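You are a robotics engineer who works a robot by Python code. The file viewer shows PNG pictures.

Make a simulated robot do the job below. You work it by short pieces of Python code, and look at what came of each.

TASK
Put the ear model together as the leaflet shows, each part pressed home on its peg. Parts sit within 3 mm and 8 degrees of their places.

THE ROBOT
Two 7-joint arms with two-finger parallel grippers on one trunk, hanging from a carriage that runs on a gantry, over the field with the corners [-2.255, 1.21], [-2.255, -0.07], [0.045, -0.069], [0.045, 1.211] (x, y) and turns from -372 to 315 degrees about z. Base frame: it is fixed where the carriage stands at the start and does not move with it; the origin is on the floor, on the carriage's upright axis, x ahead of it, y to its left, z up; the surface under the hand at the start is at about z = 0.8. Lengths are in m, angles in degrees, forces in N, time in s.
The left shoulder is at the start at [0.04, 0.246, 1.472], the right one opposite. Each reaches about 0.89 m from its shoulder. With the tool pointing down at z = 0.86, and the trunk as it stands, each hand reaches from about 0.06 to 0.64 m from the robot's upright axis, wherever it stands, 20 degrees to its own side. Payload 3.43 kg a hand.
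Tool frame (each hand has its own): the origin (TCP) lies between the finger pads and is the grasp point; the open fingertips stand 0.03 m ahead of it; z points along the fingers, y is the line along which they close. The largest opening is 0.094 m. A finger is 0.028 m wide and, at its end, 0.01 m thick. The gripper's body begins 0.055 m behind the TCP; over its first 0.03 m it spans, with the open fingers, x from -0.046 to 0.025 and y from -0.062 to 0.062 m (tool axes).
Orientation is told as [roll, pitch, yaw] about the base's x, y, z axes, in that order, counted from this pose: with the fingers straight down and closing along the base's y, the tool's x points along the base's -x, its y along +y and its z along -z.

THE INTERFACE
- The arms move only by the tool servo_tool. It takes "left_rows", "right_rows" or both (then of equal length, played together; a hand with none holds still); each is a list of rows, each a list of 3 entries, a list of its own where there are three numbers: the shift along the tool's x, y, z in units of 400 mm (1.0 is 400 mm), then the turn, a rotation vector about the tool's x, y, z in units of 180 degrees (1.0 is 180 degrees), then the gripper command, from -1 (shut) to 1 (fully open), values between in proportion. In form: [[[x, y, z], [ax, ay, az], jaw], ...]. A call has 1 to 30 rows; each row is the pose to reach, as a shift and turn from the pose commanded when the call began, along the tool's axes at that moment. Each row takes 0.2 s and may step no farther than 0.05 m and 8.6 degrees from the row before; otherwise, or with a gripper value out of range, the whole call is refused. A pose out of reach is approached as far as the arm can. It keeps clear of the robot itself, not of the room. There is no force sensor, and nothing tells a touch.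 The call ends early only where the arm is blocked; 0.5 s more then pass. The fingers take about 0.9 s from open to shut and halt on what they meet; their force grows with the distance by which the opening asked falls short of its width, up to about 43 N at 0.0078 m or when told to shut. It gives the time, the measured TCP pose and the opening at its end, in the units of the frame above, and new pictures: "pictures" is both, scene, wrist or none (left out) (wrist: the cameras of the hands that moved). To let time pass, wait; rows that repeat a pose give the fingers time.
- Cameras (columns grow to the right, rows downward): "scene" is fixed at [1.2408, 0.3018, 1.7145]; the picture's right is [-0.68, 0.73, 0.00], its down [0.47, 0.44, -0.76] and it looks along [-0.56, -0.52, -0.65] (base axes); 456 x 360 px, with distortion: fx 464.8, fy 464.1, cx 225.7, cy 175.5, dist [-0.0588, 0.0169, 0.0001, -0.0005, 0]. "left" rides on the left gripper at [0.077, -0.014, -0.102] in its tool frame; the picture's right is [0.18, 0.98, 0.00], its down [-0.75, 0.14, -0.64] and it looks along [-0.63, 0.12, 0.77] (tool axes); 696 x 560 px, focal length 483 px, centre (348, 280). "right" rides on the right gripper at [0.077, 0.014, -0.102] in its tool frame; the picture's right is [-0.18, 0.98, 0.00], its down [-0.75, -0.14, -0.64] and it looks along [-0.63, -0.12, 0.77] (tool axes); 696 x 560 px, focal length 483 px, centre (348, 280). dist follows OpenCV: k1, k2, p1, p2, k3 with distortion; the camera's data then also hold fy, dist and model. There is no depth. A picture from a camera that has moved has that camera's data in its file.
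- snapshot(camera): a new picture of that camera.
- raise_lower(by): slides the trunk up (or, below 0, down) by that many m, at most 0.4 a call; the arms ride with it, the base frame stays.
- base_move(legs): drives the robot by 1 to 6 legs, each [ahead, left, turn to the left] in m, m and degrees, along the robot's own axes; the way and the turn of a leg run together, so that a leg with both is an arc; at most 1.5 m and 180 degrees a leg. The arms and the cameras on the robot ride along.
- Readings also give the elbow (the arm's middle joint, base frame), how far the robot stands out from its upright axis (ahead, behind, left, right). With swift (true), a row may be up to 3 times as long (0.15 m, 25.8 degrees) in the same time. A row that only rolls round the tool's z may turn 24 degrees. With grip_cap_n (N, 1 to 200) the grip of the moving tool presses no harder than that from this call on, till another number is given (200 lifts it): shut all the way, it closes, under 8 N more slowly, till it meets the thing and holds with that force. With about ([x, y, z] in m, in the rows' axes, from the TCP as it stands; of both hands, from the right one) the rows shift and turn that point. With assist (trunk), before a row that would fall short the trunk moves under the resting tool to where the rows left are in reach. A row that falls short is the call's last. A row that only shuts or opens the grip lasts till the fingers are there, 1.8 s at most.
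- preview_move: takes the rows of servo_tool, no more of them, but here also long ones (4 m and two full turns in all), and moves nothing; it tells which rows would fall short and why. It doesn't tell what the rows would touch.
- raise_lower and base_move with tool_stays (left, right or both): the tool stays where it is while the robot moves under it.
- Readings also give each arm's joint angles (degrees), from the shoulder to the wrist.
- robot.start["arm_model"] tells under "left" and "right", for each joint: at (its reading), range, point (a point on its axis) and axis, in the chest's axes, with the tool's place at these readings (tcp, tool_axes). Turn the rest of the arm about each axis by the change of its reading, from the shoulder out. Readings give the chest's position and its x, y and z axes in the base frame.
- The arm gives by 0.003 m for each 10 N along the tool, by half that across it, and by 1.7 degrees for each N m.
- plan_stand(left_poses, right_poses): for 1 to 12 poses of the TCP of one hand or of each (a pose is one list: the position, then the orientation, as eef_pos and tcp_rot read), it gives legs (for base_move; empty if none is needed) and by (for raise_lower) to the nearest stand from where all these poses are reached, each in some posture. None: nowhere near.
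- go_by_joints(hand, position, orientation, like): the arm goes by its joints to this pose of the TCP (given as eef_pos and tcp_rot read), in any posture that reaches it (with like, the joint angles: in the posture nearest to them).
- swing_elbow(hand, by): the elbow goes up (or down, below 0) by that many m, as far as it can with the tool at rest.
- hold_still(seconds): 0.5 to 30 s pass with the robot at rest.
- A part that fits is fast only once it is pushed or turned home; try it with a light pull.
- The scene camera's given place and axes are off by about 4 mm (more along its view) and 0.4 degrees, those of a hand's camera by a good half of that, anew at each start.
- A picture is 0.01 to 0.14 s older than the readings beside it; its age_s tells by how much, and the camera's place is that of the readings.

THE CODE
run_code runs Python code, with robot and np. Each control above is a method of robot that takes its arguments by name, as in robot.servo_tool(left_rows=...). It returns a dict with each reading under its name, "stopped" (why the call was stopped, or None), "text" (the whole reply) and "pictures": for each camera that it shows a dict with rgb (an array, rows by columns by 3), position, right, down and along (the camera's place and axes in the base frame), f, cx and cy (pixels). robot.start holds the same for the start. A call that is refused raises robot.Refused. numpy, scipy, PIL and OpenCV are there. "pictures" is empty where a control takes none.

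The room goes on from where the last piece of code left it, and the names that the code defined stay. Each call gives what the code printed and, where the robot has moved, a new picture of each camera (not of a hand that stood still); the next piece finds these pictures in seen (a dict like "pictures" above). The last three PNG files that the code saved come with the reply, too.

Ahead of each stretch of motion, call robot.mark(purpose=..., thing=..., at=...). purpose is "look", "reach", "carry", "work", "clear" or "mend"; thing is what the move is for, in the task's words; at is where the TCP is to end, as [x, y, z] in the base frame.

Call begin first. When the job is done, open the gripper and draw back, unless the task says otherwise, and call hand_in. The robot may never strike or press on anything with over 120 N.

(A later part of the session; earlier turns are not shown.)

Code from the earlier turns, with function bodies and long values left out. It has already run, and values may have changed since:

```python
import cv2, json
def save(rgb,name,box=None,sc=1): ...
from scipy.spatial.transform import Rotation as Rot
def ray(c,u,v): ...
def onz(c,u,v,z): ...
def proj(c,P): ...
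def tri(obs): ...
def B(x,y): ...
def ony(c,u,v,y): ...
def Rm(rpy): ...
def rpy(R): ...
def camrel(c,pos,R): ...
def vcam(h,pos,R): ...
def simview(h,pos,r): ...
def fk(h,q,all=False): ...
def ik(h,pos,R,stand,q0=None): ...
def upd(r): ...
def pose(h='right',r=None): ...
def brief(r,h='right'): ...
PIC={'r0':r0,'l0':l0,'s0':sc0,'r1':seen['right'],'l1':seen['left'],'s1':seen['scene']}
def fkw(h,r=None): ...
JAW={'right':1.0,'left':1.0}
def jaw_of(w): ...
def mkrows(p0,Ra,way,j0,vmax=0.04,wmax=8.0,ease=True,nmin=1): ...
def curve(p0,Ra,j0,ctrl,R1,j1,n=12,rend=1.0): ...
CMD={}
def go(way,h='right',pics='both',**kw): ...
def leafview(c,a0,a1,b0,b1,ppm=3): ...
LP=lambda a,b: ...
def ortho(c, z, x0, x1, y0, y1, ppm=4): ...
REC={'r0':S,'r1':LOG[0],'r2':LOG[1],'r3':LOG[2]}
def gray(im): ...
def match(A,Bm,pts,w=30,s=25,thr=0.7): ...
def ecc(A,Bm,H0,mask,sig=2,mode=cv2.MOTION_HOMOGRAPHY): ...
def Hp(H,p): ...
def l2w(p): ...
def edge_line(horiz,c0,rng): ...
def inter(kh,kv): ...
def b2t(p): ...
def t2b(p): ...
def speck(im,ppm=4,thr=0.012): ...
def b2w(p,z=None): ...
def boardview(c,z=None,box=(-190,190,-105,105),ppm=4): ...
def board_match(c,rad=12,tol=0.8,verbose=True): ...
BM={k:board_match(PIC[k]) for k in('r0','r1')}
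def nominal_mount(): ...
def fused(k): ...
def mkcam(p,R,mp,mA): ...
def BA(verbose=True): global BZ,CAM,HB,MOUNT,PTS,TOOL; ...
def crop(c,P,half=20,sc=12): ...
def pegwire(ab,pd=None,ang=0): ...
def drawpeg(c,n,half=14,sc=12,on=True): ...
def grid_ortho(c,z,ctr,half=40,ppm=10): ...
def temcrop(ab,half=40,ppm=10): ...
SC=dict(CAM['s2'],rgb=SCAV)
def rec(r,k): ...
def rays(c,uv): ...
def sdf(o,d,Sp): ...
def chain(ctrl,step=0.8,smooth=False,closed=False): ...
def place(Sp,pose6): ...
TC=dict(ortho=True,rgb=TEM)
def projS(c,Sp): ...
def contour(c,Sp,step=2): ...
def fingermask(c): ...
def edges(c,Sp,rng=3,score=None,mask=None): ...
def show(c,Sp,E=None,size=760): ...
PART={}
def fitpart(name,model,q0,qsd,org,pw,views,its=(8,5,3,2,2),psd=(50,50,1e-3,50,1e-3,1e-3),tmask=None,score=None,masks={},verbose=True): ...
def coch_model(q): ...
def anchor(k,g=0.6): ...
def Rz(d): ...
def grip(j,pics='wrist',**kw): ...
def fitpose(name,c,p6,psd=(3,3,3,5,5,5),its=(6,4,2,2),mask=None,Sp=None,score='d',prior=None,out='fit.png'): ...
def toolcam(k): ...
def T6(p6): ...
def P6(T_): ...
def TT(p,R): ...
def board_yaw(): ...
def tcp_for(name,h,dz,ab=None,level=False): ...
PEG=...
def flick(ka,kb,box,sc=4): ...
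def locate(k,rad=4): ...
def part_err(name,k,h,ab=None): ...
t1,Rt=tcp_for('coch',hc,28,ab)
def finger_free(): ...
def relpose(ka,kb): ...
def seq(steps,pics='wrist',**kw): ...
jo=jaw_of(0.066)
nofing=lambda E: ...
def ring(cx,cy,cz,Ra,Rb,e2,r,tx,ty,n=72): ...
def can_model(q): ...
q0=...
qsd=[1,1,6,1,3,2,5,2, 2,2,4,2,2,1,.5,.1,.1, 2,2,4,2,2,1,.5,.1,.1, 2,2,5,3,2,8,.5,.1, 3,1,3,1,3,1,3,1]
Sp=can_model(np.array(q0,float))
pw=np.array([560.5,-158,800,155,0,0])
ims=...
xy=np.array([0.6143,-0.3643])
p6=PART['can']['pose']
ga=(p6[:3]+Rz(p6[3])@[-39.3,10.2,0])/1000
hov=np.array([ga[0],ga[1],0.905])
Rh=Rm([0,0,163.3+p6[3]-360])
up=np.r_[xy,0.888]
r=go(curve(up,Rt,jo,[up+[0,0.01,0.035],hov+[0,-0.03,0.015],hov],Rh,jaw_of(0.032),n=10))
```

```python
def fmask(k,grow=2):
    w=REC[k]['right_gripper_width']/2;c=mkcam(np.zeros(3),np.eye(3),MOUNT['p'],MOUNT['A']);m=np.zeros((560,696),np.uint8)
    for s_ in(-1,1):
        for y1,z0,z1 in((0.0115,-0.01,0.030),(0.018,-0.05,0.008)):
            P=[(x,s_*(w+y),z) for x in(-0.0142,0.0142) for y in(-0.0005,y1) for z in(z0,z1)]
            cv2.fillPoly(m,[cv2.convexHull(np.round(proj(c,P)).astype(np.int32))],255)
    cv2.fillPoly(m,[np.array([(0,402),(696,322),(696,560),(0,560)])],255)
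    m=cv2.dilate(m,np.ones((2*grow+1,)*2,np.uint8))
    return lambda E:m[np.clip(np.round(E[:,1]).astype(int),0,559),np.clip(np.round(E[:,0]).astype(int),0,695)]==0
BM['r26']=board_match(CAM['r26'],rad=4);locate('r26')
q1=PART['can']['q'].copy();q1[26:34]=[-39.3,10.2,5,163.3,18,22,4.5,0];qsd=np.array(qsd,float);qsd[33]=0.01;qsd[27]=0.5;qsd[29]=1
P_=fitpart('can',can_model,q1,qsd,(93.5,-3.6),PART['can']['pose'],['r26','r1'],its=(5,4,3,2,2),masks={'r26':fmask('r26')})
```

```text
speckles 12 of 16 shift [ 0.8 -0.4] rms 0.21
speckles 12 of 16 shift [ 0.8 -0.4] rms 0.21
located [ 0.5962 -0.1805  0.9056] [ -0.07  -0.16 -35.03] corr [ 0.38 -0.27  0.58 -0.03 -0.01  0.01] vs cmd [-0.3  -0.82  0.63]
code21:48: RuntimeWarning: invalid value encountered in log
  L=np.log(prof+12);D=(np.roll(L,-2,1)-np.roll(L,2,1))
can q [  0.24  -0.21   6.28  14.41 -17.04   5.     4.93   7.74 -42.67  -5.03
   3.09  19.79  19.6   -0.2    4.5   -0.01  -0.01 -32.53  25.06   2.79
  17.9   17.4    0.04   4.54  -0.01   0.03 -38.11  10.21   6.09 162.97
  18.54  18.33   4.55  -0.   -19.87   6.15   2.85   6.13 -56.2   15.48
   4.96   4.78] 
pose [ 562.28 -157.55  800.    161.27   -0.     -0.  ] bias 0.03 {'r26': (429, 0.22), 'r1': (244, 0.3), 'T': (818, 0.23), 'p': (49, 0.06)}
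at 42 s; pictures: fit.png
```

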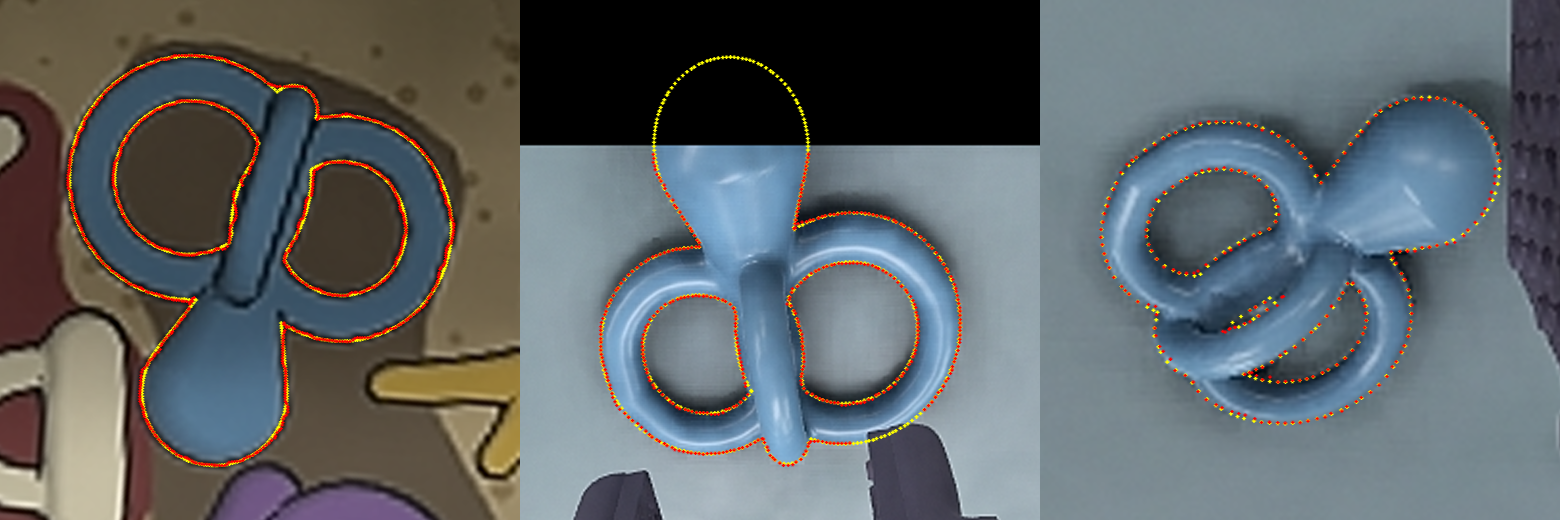

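```python
import warnings;warnings.filterwarnings('ignore')
anchor('r26',0.8)
p6=PART['can']['pose'];q=PART['can']['q']
g=(p6[:3]+Rz(p6[3])@[q[26],q[27],0])/1000;g[2]=0.8415;Rg=Rm([0,0,q[29]+p6[3]-360]);print(g,rpy(Rg))
r=seq([('m',[(g+[0,0,0.03],Rg,jaw_of(0.026),0.03),(g,Rg,jaw_of(0.026),0.02)]),('j',-1.0)])
c=rec(r,'r27')
h0=P6(np.linalg.inv(TT(*TOOL['r27']))@T6(p6));print(h0)
hh=fitpose('can',toolcam('r27'),h0,mask=fmask('r27'),its=(8,6,4,2,2))
```

```text
[ 0.5951 -0.1795  0.8415] [  0.       0.     -35.7587]
t 43.8 stop None [0.5947, -0.1791, 0.8424] [-0.1, 0.3, -36.0] w 0.0076 q [16.4, 23.2, -13.0, 59.3, -57.1, -58.7, 120.5] elb [0.3412, -0.3402, 1.1808] chest [0.044, -0.0658, 1.4731]
rows 5 err mm [-0.4  0.4  0.9]
fused [ 0.5958 -0.1789  0.8419] [ -0.09   0.3  -36.03] vs cmd [0.7 0.5 0.4]
[ -39.4423   -2.326   -42.0829 -162.6993    0.0034    0.3142]
can pose [ -39.75   -2.13  -41.08 -162.02   -0.18   -0.43] n 389 med mm 0.096
at 44 s; pictures: scene, right, fit.png
```

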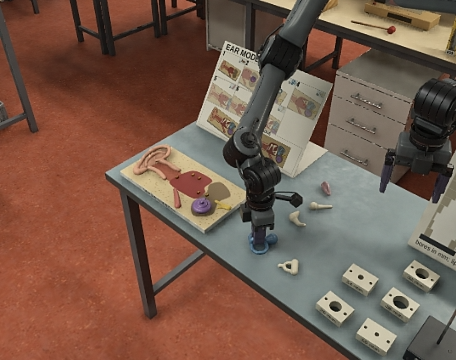

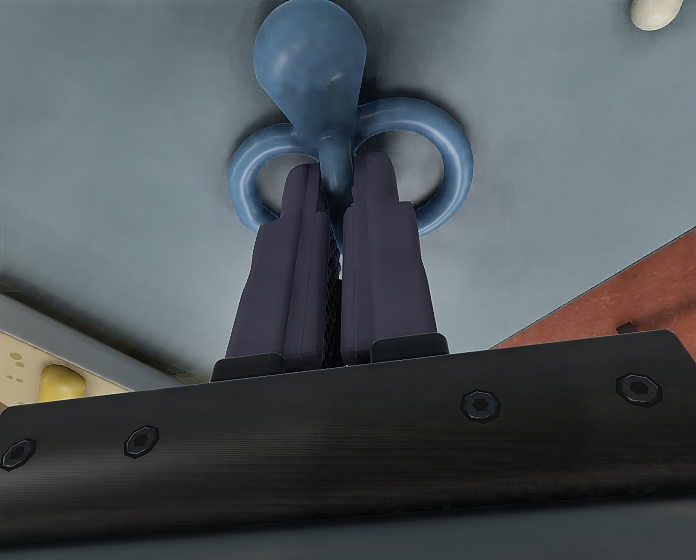

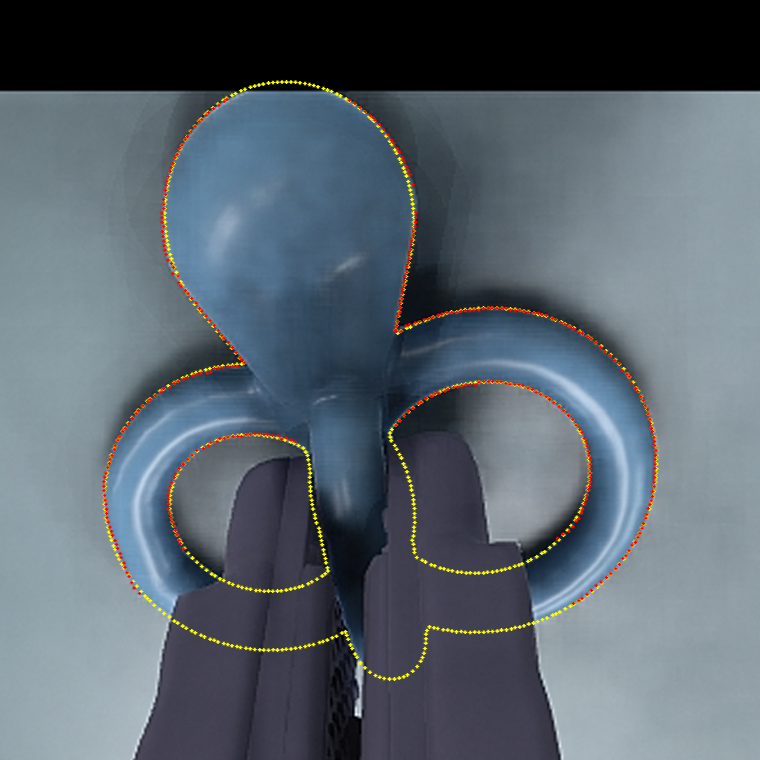

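```python
def unwrap(rows):
    prev=np.zeros(3)
    for rw in rows:
        v=np.array(rw[1]);n=np.linalg.norm(v)
        if n>1e-6:
            alt=v*(n-2)/n
            if np.linalg.norm(alt-prev)<np.linalg.norm(v-prev): v=alt
        rw[1]=list(map(float,v));prev=v
    return rows
def yawcurve(p0,y0,j0,ctrl,y1,j1,n=16,r0=0.0,r1=1.0,R0_=None,R1_=None):
    pts=[np.array(p0,float)]+[np.array(c,float) for c in ctrl];out=[]
    for t in np.linspace(0,1,n+1)[1:]:
        q=pts
        while len(q)>1: q=[a*(1-t)+b*t for a,b in zip(q[:-1],q[1:])]
        f=np.clip((t-r0)/(r1-r0),0,1);out.append((q[0],Rm([0,0,y0+(y1-y0)*f]),j0+(j1-j0)*f))
    return out
_mk=mkrows
def mkrows(*a,**k): return unwrap(_mk(*a,**k))
hcan=np.array([-39.8,-2.13,-41.3,-162.05,0,0])
abc=np.array([93.4,-3.45])   # part origin so that the ball's centre is on the measured peg
tp,Rt=tcp_for('can',hcan,32,abc);print(tp,rpy(Rt))
p,R=CMD['right']
a=p+[0,0,0.025];b=tp+[0,0,0.03]
way=[(a,R,-1.0,0.025)]+yawcurve(a,rpy(R)[2],-1,[a+[0,0,0.07],b+[0,0,0.03],b],rpy(Rt)[2],-1)+[(tp,Rt,-1.0,0.02)]
rows=mkrows(p,R,way,-1.0,wmax=8.3);print(len(rows),rows[-1]);print(robot.preview_move(right_rows=rows)['text'])
```

```text
[ 0.5336 -0.3773  0.8733] [  0.       0.     162.4869]
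28 [[-0.16433706478428792, -0.49120977850467323, -0.07949999999999985], [-0.0, -0.0, -1.1013643604571468], -1.0]
every row is in reach
at 44 s; pictures: scene
```

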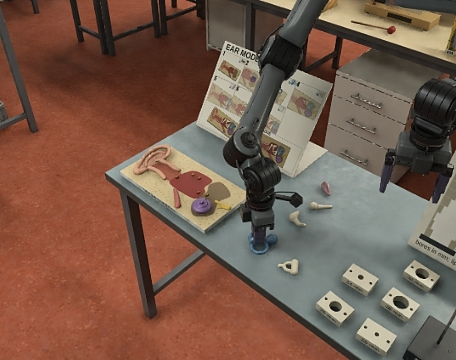

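```python
robot.mark(purpose='carry',thing='semicircular canals',at=[float(tp[0]),float(tp[1]),0.8615])
r=go(way,wmax=8.3)
c=rec(r,'r28');locate('r28')
hh=fitpose('can',toolcam('r28'),hcan,mask=fmask('r28'),its=(5,3,2,2));part_err('can','r28',hh,abc);part_err('can','r28',hcan,abc)
```

```text
t 49.8 stop None [0.5333, -0.3753, 0.873] [-0.1, -0.4, 162.3] w 0.0074 q [9.5, 63.8, -45.5, 81.8, -52.5, -20.7, -49.8] elb [0.3519, -0.5176, 1.308] chest [0.0439, -0.0658, 1.4735]
rows 28 err mm [-0.3  2.  -0.3]
fused [ 0.5341 -0.3764  0.873 ] [ -0.03  -0.39 162.24] vs cmd [ 0.4  0.9 -0.3]
speckles 29 of 31 shift [-0.1  0.6] rms 0.17
located [ 0.534  -0.3763  0.8736] [ -0.02  -0.41 162.2 ] corr [-0.08  0.04  0.58 -0.01  0.02 -0.04] vs cmd [0.34 0.99 0.28]
can pose [ -39.72   -2.08  -40.82 -162.1    -0.26   -0.9 ] n 387 med mm 0.116
can off place: dx -0.07 dy 0.87 dz(above table rest) 32.48 yaw -0.33 roll -0.12 pitch -0.52
can off place: dx 0.02 dy 0.90 dz(above table rest) 32.00 yaw -0.29 roll 0.14 pitch 0.38
at 50 s; pictures: scene, right, fit.png
```

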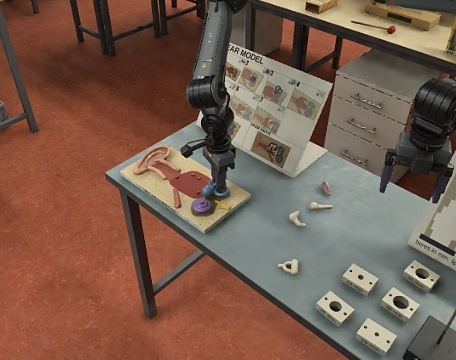

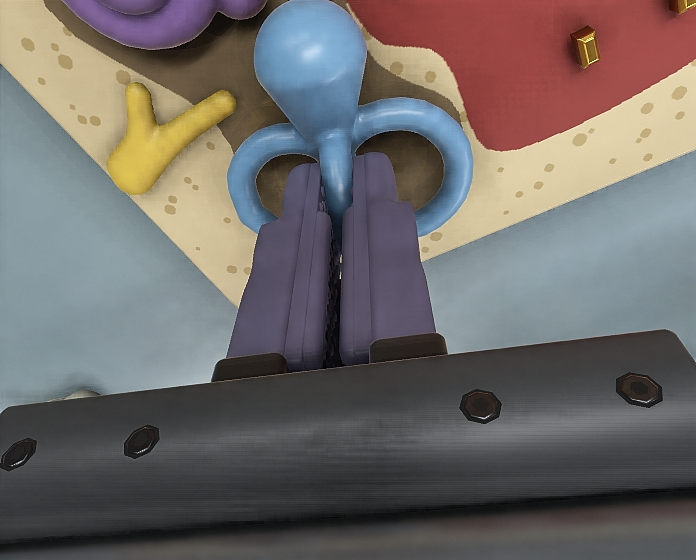

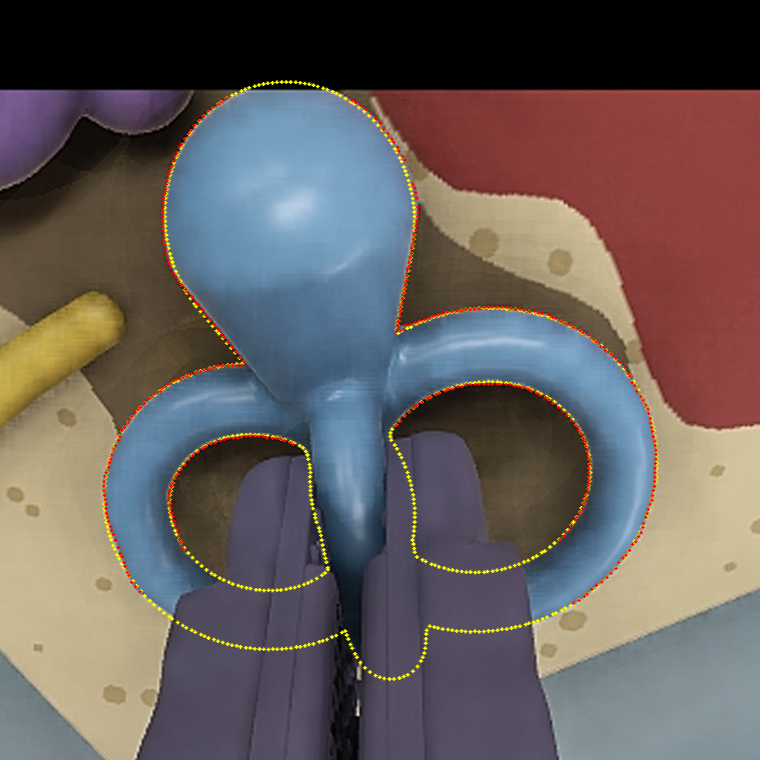

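```python
anchor('r28',0.8)
robot.mark(purpose='work',thing='semicircular canals',at=[float(tp[0]),float(tp[1]),0.8615])
t1,Rt=tcp_for('can',hcan,29,abc);t2,_=tcp_for('can',hcan,23,abc)
r=go([(t1,Rt,-1.0,0.003),(t2,Rt,-1.0,0.003)],pics='wrist',ease=False)
c=rec(r,'r29');locate('r29')
hh=fitpose('can',toolcam('r29'),hcan,mask=fmask('r29'),its=(5,3,2,2),out=None);part_err('can','r29',hcan,abc);flick('r28','r29',(200,0,500,260),3.5)
```

```text
t 50.8 stop None [0.5337, -0.3787, 0.8643] [-0.2, 0.3, 162.7] w 0.0074 q [9.1, 63.1, -46.1, 80.7, -50.5, -20.9, -51.5] elb [0.3483, -0.5161, 1.3046] chest [0.0439, -0.0657, 1.4734]
rows 4 err mm [ 0.1 -1.4  0. ]
fused [ 0.5334 -0.3781  0.864 ] [ -0.19   0.27 162.74] vs cmd [-0.2 -0.8 -0.3]
speckles 29 of 30 shift [-0.8  0.2] rms 0.14
located [ 0.5335 -0.3774  0.8646] [ -0.23   0.27 162.7 ] corr [ 0.13  0.76  0.53  0.04 -0.01 -0.05] vs cmd [-0.1  -0.03  0.25]
can pose [ -39.75   -2.1   -40.73 -162.09   -0.47   -0.98] n 378 med mm 0.098
can off place: dx 0.17 dy 0.21 dz(above table rest) 23.45 yaw 0.21 roll 0.14 pitch -0.33
at 51 s; pictures: scene, right, a.png
```

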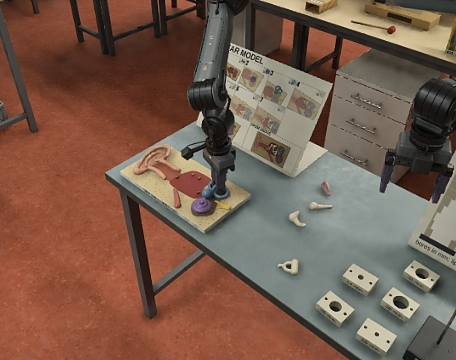

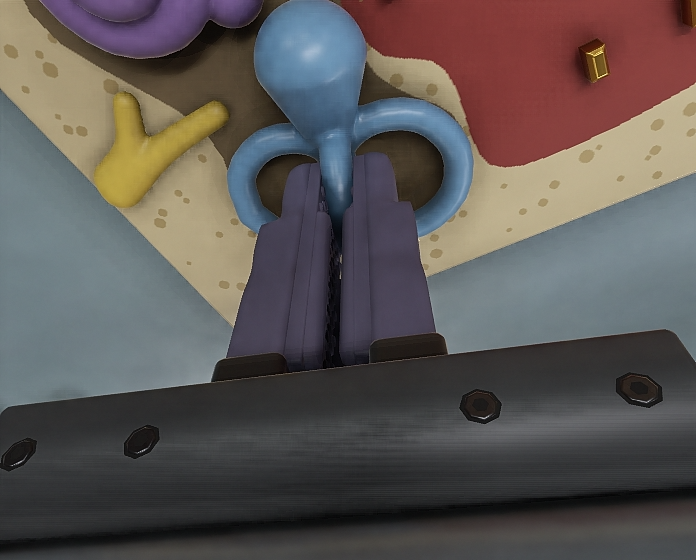

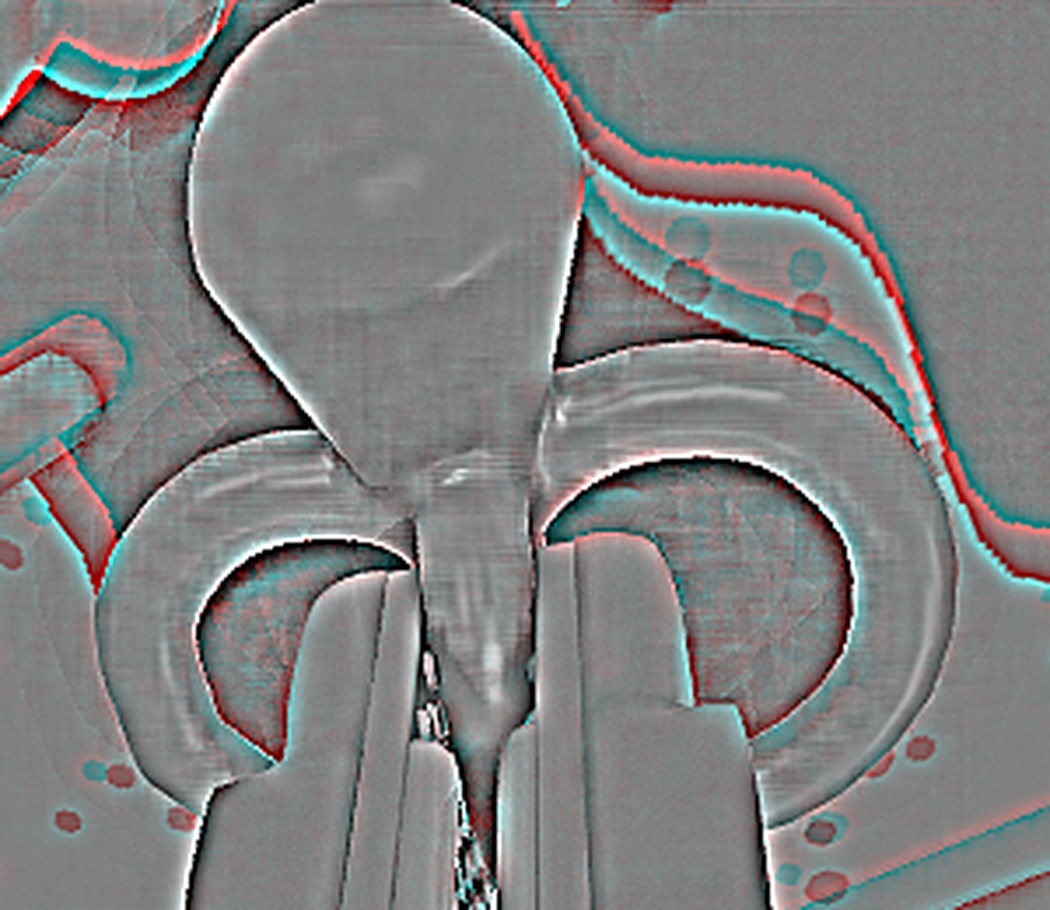

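```python
t2,_=tcp_for('can',hcan,15,abc)
r=go([(t2,Rt,-1.0,0.003)],pics='wrist',ease=False)
c=rec(r,'r30');locate('r30')
hh=fitpose('can',toolcam('r30'),hcan,mask=fmask('r30'),its=(5,3,2,2),out=None);part_err('can','r30',hcan,abc);part_err('can','r30',hh,abc);flick('r29','r30',(200,0,500,260),3)
# the stapes, from the views so far
CAM['l0']=PIC['l0'];CAM['l1']=PIC['l1']
ps=onz(SC,291,267,0.808);print(ps)
save(np.hstack([grid_ortho(SC,0.808,ps,35,7),grid_ortho(PIC['l0'],0.808,ps,35,7),temcrop((56,4),35,7)]),'b.png')
```

```text
t 51.5 stop None [0.5342, -0.3772, 0.8623] [-0.1, 0.2, 162.9] w 0.0075 q [9.4, 62.6, -46.3, 79.9, -50.4, -20.9, -51.9] elb [0.3507, -0.5165, 1.3023] chest [0.0428, -0.0657, 1.4725]
rows 3 err mm [0.6 0.1 6. ]
fused [ 0.5343 -0.3778  0.8617] [ -0.14   0.22 162.76] vs cmd [ 0.7 -0.5  5.4]
speckles 29 of 33 shift [-1.1  0.4] rms 0.14
located [ 0.5338 -0.377   0.8616] [ -0.18   0.22 162.69] corr [-0.47  0.77 -0.06  0.04 -0.01 -0.07] vs cmd [0.2  0.27 5.32]
can pose [ -39.69   -2.08  -40.94 -162.11   -0.43   -0.52] n 380 med mm 0.092
can off place: dx 0.42 dy 0.49 dz(above table rest) 20.48 yaw 0.21 roll 0.11 pitch -0.26
can off place: dx 0.30 dy 0.48 dz(above table rest) 20.84 yaw 0.14 roll -0.32 pitch -0.78
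[ 0.6058 -0.0637  0.808 ]
at 52 s; pictures: scene, a.png, b.png
```

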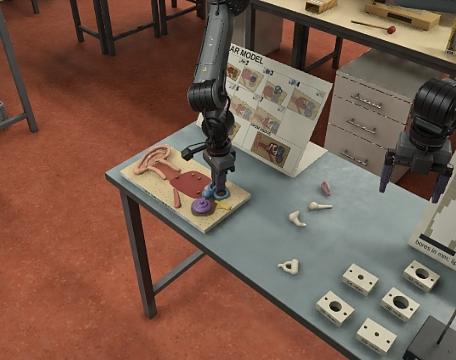

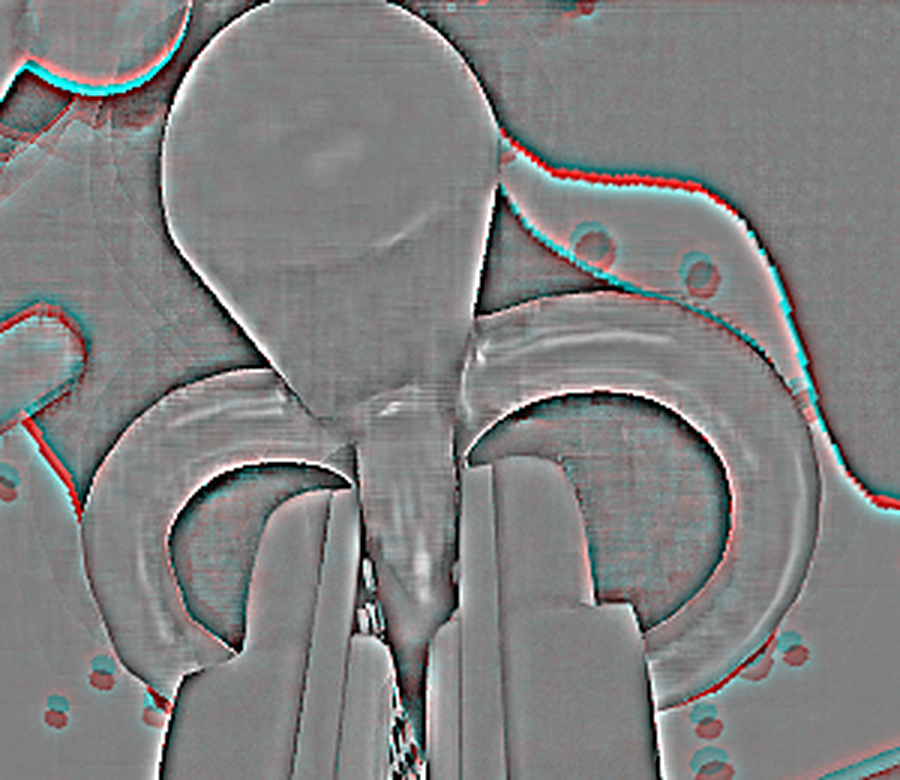

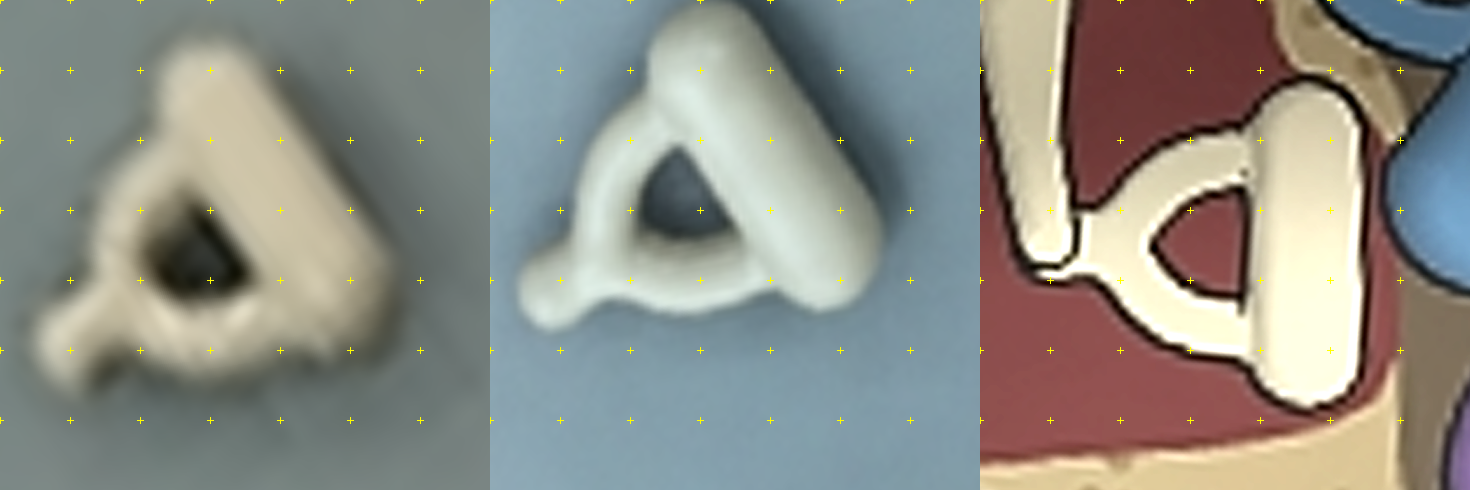

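```python
def stap_model(q):
    fx0,fy0,fx1,fy1,fz,fr,fh=q[:7]
    F=[chain([[fx0,fy0,fz+t*fh,fr],[fx1,fy1,fz+t*fh,fr]],24) for t in np.linspace(0,1,4)]
    cz,cr,hz,hr,hx,hy,nr=q[7:14];A=q[14:22].reshape(4,2);Bq=q[22:30].reshape(4,2);jx,jy=q[30:32]
    arm=lambda P:chain([[x,y,cz,cr] for x,y in P]+[[jx,jy,cz,cr]],8)
    return np.vstack(F+[arm(A),arm(Bq),chain([[jx,jy,cz,nr],[hx,hy,hz,nr]]),[[hx,hy,hz,hr]]])
qs0=np.array([-16,0,15.5,0,5,8,2, 4,4,4,4.8,-0.3,-37,3.8, -12.5,-6,-12,-12,-9.8,-18.5,-5.8,-23.5, 12,-6,11.5,-12,9.3,-18.5,5.3,-23.5, -0.3,-28],float)
qssd=np.array([1,1,1,1,4,1,4, 4,1,4,1,1,3,1]+[1,.3,1,.3,1,.5,.7,.7]*2+[1,2],float)
tm_st=lambda E:t2b(E)[:,0]>36.5
P_=fitpart('stap',stap_model,qs0,qssd,(67.8,4.3),[599.5,-57.5,800,36,0,0],['S'],its=(3,3,2,2),tmask=tm_st,score=(1,0.3,-0.3))
```

```text
stap q [-15.33  -0.35  14.69  -0.43   5.14   8.28   0.     3.61   4.3    4.15
   4.56  -0.17 -36.56   4.22 -12.82  -6.   -12.64 -12.   -10.76 -18.63
  -6.07 -23.72  12.05  -6.    11.53 -12.01  10.04 -18.62   5.63 -23.69
  -0.29 -28.38] 
pose [597.2  -60.01 800.    33.07   0.    -0.  ] bias 0.41 {'S': (68, 0.35), 'T': (326, 0.24), 'p': (39, 0.23)}
at 52 s; pictures: fit.png
```

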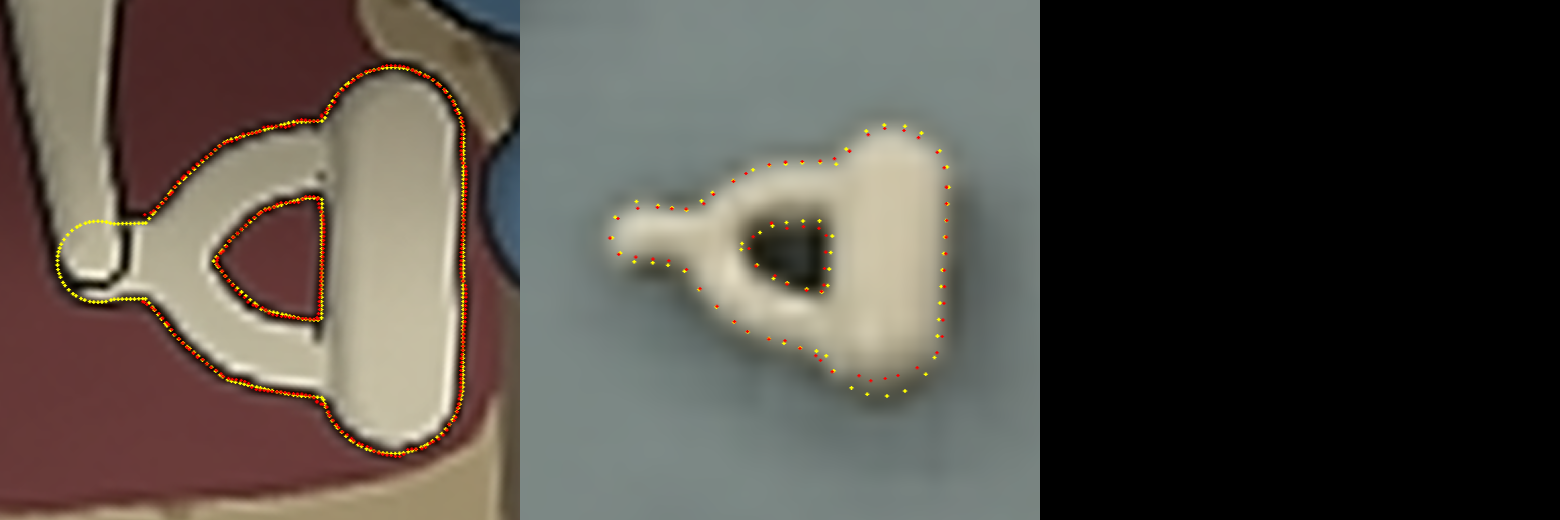

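```python
def release(k,w,zup,thing):
    p,R=CMD['right'];zs=TOOL[k][0][2];jo=jaw_of(w);up=np.r_[p[:2],zup]
    robot.mark(purpose='clear',thing=thing,at=list(map(float,up)))
    r=seq([('m',[(np.r_[p[:2],zs-0.0012],R,-1.0,0.006)],dict(ease=False)),('j',jo),('m',[(up,R,jo,0.02)],dict(ease=False))],pics='wrist')
    return r
r=release('r30',0.022,0.886,'semicircular canals');c=rec(r,'r31')
p6=PART['stap']['pose'];ga=(p6[:3]+Rz(p6[3])@[0,-9,0])/1000
hov=np.array([ga[0],ga[1],0.893]);Rh=Rm([0,0,90+p6[3]]);print(hov,rpy(Rh))
robot.mark(purpose='reach',thing='stapes',at=[float(ga[0]),float(ga[1]),0.833])
up,R=CMD['right']
r=go(curve(up,R,JAW['right'],[up+[0,0.01,0.04],hov+[0,-0.04,0.02],hov],Rh,jaw_of(0.064),n=10))
c=rec(r,'r32')
```

```text
t 53.2 stop None [0.534, -0.3778, 0.8857] [-0.2, 0.2, 162.7] w 0.0225 q [8.7, 66.0, -45.0, 85.0, -52.6, -20.8, -48.4] elb [0.3524, -0.5261, 1.3193] chest [0.0427, -0.0652, 1.4721]
rows 4 err mm [ 0.4 -0.5 -0.3]
fused [ 0.5334 -0.3781  0.8857] [ -0.15   0.2  162.69] vs cmd [-0.2 -0.8 -0.3]
[ 0.6021 -0.0676  0.893 ] [  0.       0.     123.0662]
t 55.8 stop None [0.6012, -0.0693, 0.8932] [-0.4, 0.3, 123.3] w 0.064 q [36.9, 24.0, -46.4, 56.8, -68.8, -45.4, -3.8] elb [0.4208, -0.2923, 1.2316] chest [0.0428, -0.0654, 1.4721]
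rows 10 err mm [-0.9 -1.7  0.2]
fused [ 0.601  -0.0689  0.8929] [ -0.28   0.29 123.27] vs cmd [-1.2 -1.4 -0.1]
at 56 s; pictures: scene, right
```

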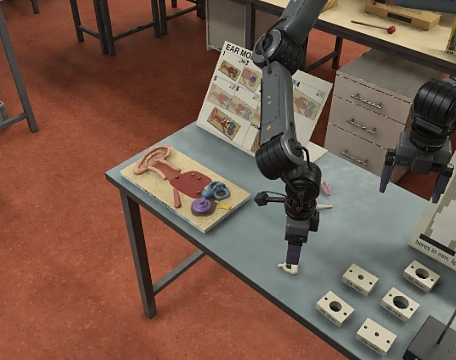

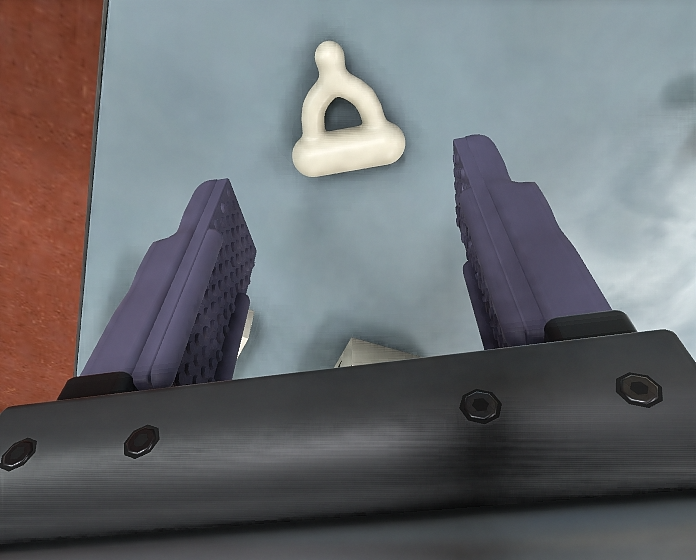

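```python
locate('r31')
def placed(name,k,ab=None,out=None,mask=None,psd=(3,3,1,5,.3,.3)):
    o=b2w(PART[name]['org'])[0]*1000;wp=np.array([o[0],o[1],820.2,board_yaw(),0,0])
    p=fitpose(name,CAM[k],wp,psd=psd,mask=mask or fmask(k),its=(4,3,2,2),out=out);print(name,'from the leaflet place',(p-wp).round(2));return p
WP={}
WP['can']=placed('can','r31')
o=b2w(PART['coch']['org'])[0]*1000;WP['coch']=np.array([o[0]+.3,o[1]+.2,820.1,0,0,0])
q1=PART['stap']['q'].copy();q1[6]=0.5;qssd[6]=1.5
P_=fitpart('stap',stap_model,q1,qssd,(67.8,4.3),PART['stap']['pose'],['r32','S'],its=(6,4,3,2,2),tmask=tm_st,score=(1,0.3,-0.3),masks={'r32':fmask('r32')})
save(PIC['r20']['rgb'],'a.png',(280,140,420,260),7)
```

```text
speckles 35 of 38 shift [-1.4  0.5] rms 0.16
located [ 0.5329 -0.3769  0.8858] [ -0.17   0.19 162.68] corr [-0.48  1.17  0.04  0.02  0.01 -0.01] vs cmd [ -69.19 -309.38   -7.23]
can pose [ 572.41 -386.74  820.48    0.7    -0.28   -0.53] n 418 med mm 0.129
can from the leaflet place [ 0.34  0.42  0.28  0.26 -0.28 -0.53]
stap q [-15.26  -0.37  14.52  -0.43   6.31   8.52  -0.     4.64   4.53   4.37
   5.39  -0.36 -36.13   5.19 -13.27  -6.   -12.48 -12.01 -10.71 -18.72
  -6.31 -23.61  12.5   -6.01  11.55 -12.03   9.95 -18.71   5.78 -23.56
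  -0.54 -28.03] 
pose [597.46 -59.26 800.    33.6    0.     0.  ] bias 0.2 {'r32': (243, 0.13), 'S': (67, 0.45), 'T': (330, 0.23), 'p': (39, 0.16)}
at 56 s; pictures: fit.png, a.png
```

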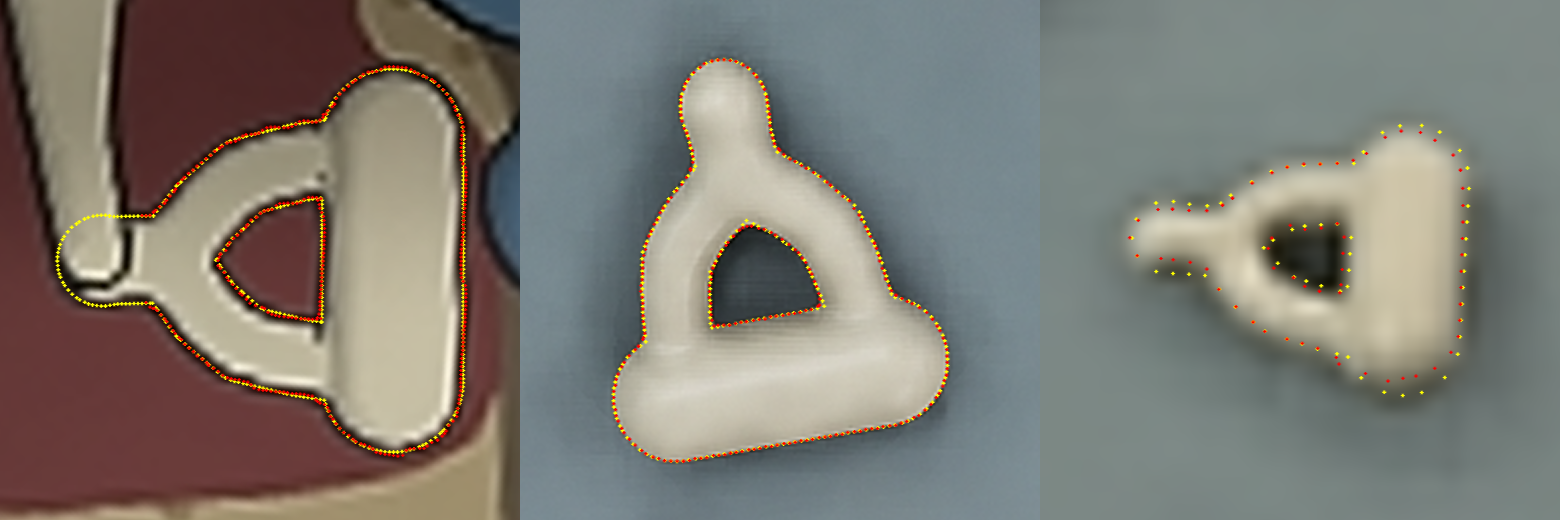

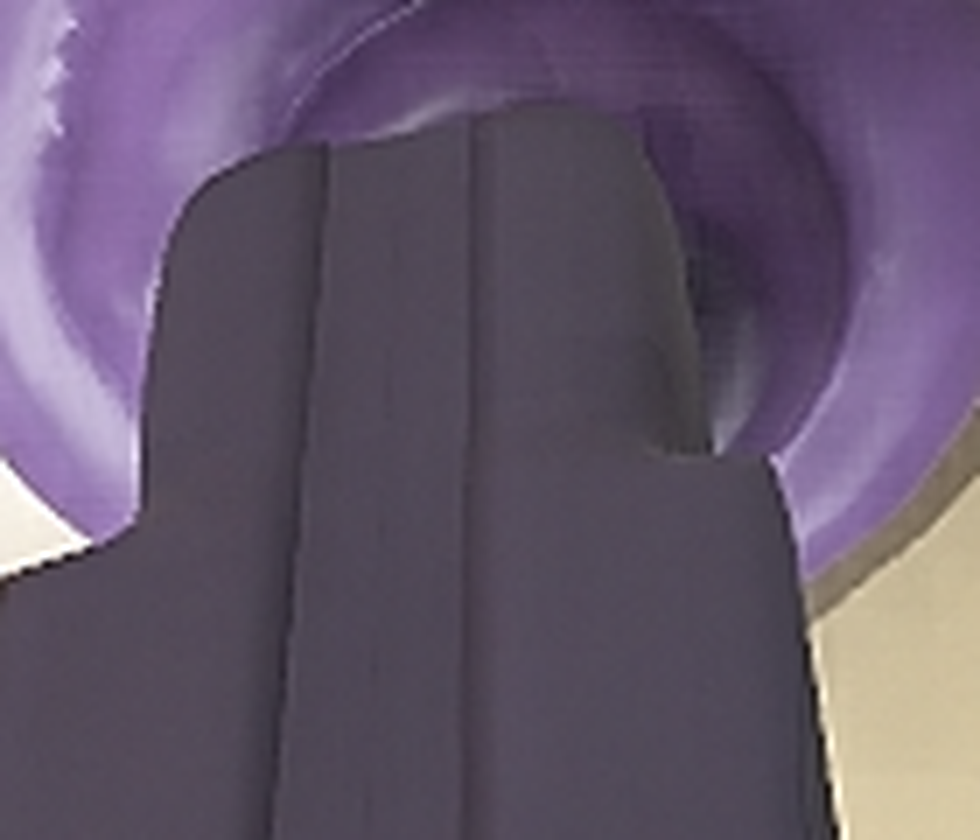

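```python
def obstacles(names,pegs=()):
    O={}
    for n in names:
        Sp=PART[n]['Sp'].copy()
        if n=='coch': Sp=np.vstack([Sp[:-1],[[-1,1,8,20]]])
        O[n]=place(Sp,np.array([PART[n]['org'][1],PART[n]['org'][0],0,0,0,0.]))
    for n in pegs: O['peg_'+n]=np.array([[PEG[n][1]+dx,PEG[n][0],3.5,3.2] for dx in(-2,0,2)])
    O['wall1']=chain([[-28,-45,4,6.5],[-24,-62,4,7],[-25,-88,4,7]]);O['wall2']=chain([[28,-49,4,6.5],[22,-85,4,7]])
    O['tube']=chain([[40,8.5,3,5.5],[80,63,3,9.5]])
    return O
def finger_clear(ctr,yaw,w,ztip,O,pitch=0,roll=0):
    """board frame: x down the leaflet, y right; ctr = middle between the fingertips"""
    R=Rot.from_euler('xyz',[roll,pitch,yaw],degrees=True).as_matrix();out={}
    for n,Sp in O.items():
        L=(Sp[:,:3]-[ctr[0],ctr[1],ztip])@R;best=99
        for s_ in(-1,1):
            for th,z0,z1 in((10,0,85),(16,20,85)):
                lo=np.array([-14,w/2 if s_>0 else -w/2-th,z0]);hi=np.array([14,w/2+th if s_>0 else -w/2,z1])
                d=np.linalg.norm(np.maximum(np.maximum(lo-L,L-hi),0),axis=1)-Sp[:,3];best=min(best,d.min())
        if best<8: out[n]=round(float(best),1)
    return out
def contacts(name,yaw):
    Sp=place(PART[name]['Sp'],np.array([PART[name]['org'][1],PART[name]['org'][0],0,0,0,0.]));L=Sp[:,:3]@Rz(yaw)
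    i,j=np.argmin(L[:,1]-Sp[:,3]),np.argmax(L[:,1]+Sp[:,3]);return L[i]-[0,Sp[i,3],0],L[j]+[0,Sp[j,3],0]
O=obstacles(['coch','can'],['inc','mal','drum'])
for th in(0,4,8,12):
    a,b=contacts('stap',90+th);w=b[1]-a[1]
    for e in(3,4,5,7):
        u=max(a[0],b[0])+e-14;ctr=Rz(90+th)@[u,(a[1]+b[1])/2,0]
        print(th,e,'w %.1f'%w,'contacts',(a[0]-u).round(1),(b[0]-u).round(1),finger_clear(ctr,90+th,w,3,O),'opened',finger_clear(ctr,90+th,w+4,3,O))
```

```text
0 3 w 46.8 contacts 10.9 11.0 {'can': 0.4} opened {'can': -0.9}
0 4 w 46.8 contacts 9.9 10.0 {'can': -0.4} opened {'can': -1.7}
0 5 w 46.8 contacts 8.9 9.0 {'can': -1.0} opened {'can': -2.3}
0 7 w 46.8 contacts 6.9 7.0 {'can': -2.4} opened {'can': -3.7}
4 3 w 46.7 contacts 8.9 11.0 {'can': 1.2} opened {'can': 0.2}
4 4 w 46.7 contacts 7.9 10.0 {'can': 0.5} opened {'can': -0.7}
4 5 w 46.7 contacts 6.9 9.0 {'can': -0.3} opened {'can': -1.6}
4 7 w 46.7 contacts 4.9 7.0 {'can': -1.8} opened {'can': -3.0}
8 3 w 46.5 contacts 6.8 11.0 {'can': 2.2} opened {'can': 1.2}
8 4 w 46.5 contacts 5.8 10.0 {'can': 1.3} opened {'can': 0.4}
8 5 w 46.5 contacts 4.8 9.0 {'can': 0.5} opened {'can': -0.5}
8 7 w 46.5 contacts 2.8 7.0 {'coch': 6.7, 'can': -1.2} opened {'coch': 6.4, 'can': -2.3}
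12 3 w 46.2 contacts 4.8 11.0 {'coch': 7.5, 'can': 3.3} opened {'coch': 7.0, 'can': 2.5}
12 4 w 46.2 contacts 3.8 10.0 {'coch': 6.5, 'can': 2.4} opened {'coch': 6.1, 'can': 1.5}
12 5 w 46.2 contacts 2.8 9.0 {'coch': 5.6, 'can': 1.4} opened {'coch': 5.1, 'can': 0.6}
12 7 w 46.2 contacts 0.8 7.0 {'coch': 3.7, 'can': -0.3} opened {'coch': 3.2, 'can': -1.2}
at 56 s; pictures: none, as the robot has not moved
```

```python
def grasp_pose(name,yaw,u,z):
    a,b=contacts(name,yaw);ctr=Rz(yaw)@[u,(a[1]+b[1])/2,0]-[PART[name]['org'][1],PART[name]['org'][0],0]
    p6=PART[name]['pose'];g=(p6[:3]+Rz(p6[3])@ctr)/1000;g[2]=z
    return g,Rm([0,0,yaw+p6[3]])
a,b=contacts('stap',99);u=max(a[0],b[0])-9.7
g,Rg=grasp_pose('stap',99,u,0.8323);print(g,rpy(Rg))
anchor('r32',0.7)
r=go([(g+[0,0,0.025],Rg,jaw_of(0.058),0.03),(g,Rg,jaw_of(0.058),0.015)],pics='wrist')
c=rec(r,'r33')
h0=P6(np.linalg.inv(TT(*TOOL['r33']))@T6(PART['stap']['pose']));print(h0)
hh=fitpose('stap',toolcam('r33'),h0,psd=(3,3,1,5,.2,.2),mask=fmask('r33'),its=(8,6,4,2,2))
Sp=place(PART['stap']['Sp'],hh);i,j=np.argmin(Sp[:,1]-Sp[:,3]),np.argmax(Sp[:,1]+Sp[:,3]);print(Sp[i],Sp[j])
```

```text
[ 0.6023 -0.0652  0.8323] [  0.       0.     132.6032]
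t 57.0 stop None [0.6027, -0.066, 0.8329] [-0.1, -0.2, 132.6] w 0.058 q [39.2, 18.4, -53.5, 40.2, -55.9, -37.5, -23.9] elb [0.418, -0.2528, 1.2289] chest [0.0428, -0.0653, 1.4722]
rows 4 err mm [ 0.4 -0.8  0.6]
fused [ 0.6024 -0.0652  0.8322] [  0.02  -0.22 132.54] vs cmd [ 0.   0.  -0.1]
[  7.5696  -0.3791 -32.2315 -98.9376  -0.2193  -0.0524]
stap pose [  7.56  -0.05 -32.85 -98.96  -0.25  -0.05] n 306 med mm 0.055
[  4.9038 -14.329  -26.5267   8.5216] [  9.595   15.0795 -26.553    8.5216]
at 57 s; pictures: scene, right, fit.png
```

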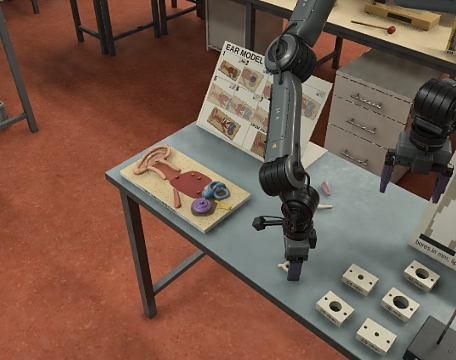

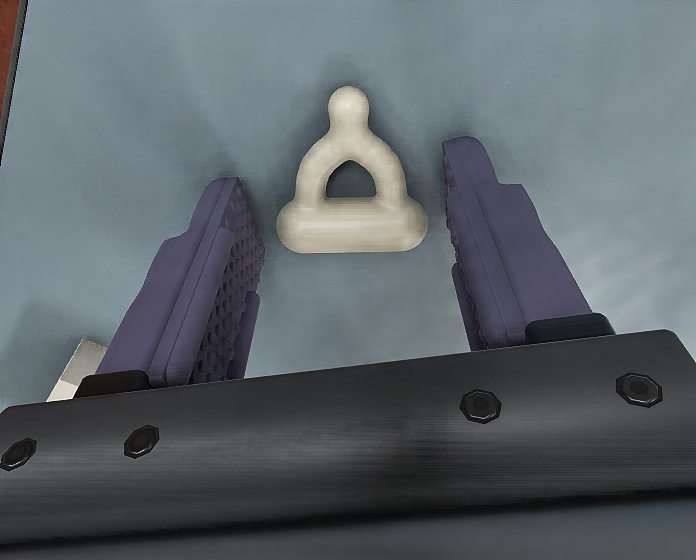

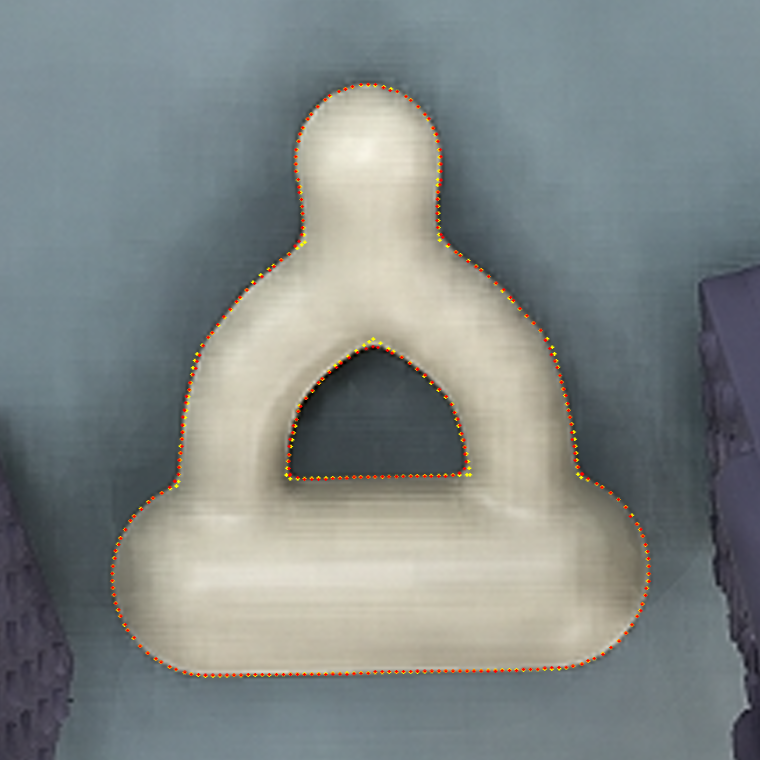

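```python
r=grip(-1.0);c=rec(r,'r34')
hs=fitpose('stap',toolcam('r34'),hh,psd=(3,3,1,5,1,1),mask=fmask('r34'),its=(6,4,2,2));flick('r33','r34',(220,60,480,290),3.5)
```

```text
t 58.1 stop None [0.6025, -0.0663, 0.8326] [-0.1, -0.2, 132.6] w 0.0442 q [39.2, 18.4, -53.5, 40.2, -55.8, -37.5, -23.9] elb [0.4224, -0.2533, 1.2289] chest [0.0428, -0.0653, 1.4721]
fused [ 0.6025 -0.0652  0.832 ] [ -0.01  -0.2  132.52] vs cmd [ 0.1 -0.  -0.3]
stap pose [  7.41  -0.33 -32.5  -99.2   -0.36  -0.18] n 264 med mm 0.063
at 58 s; pictures: scene, right, fit.png, a.png
```

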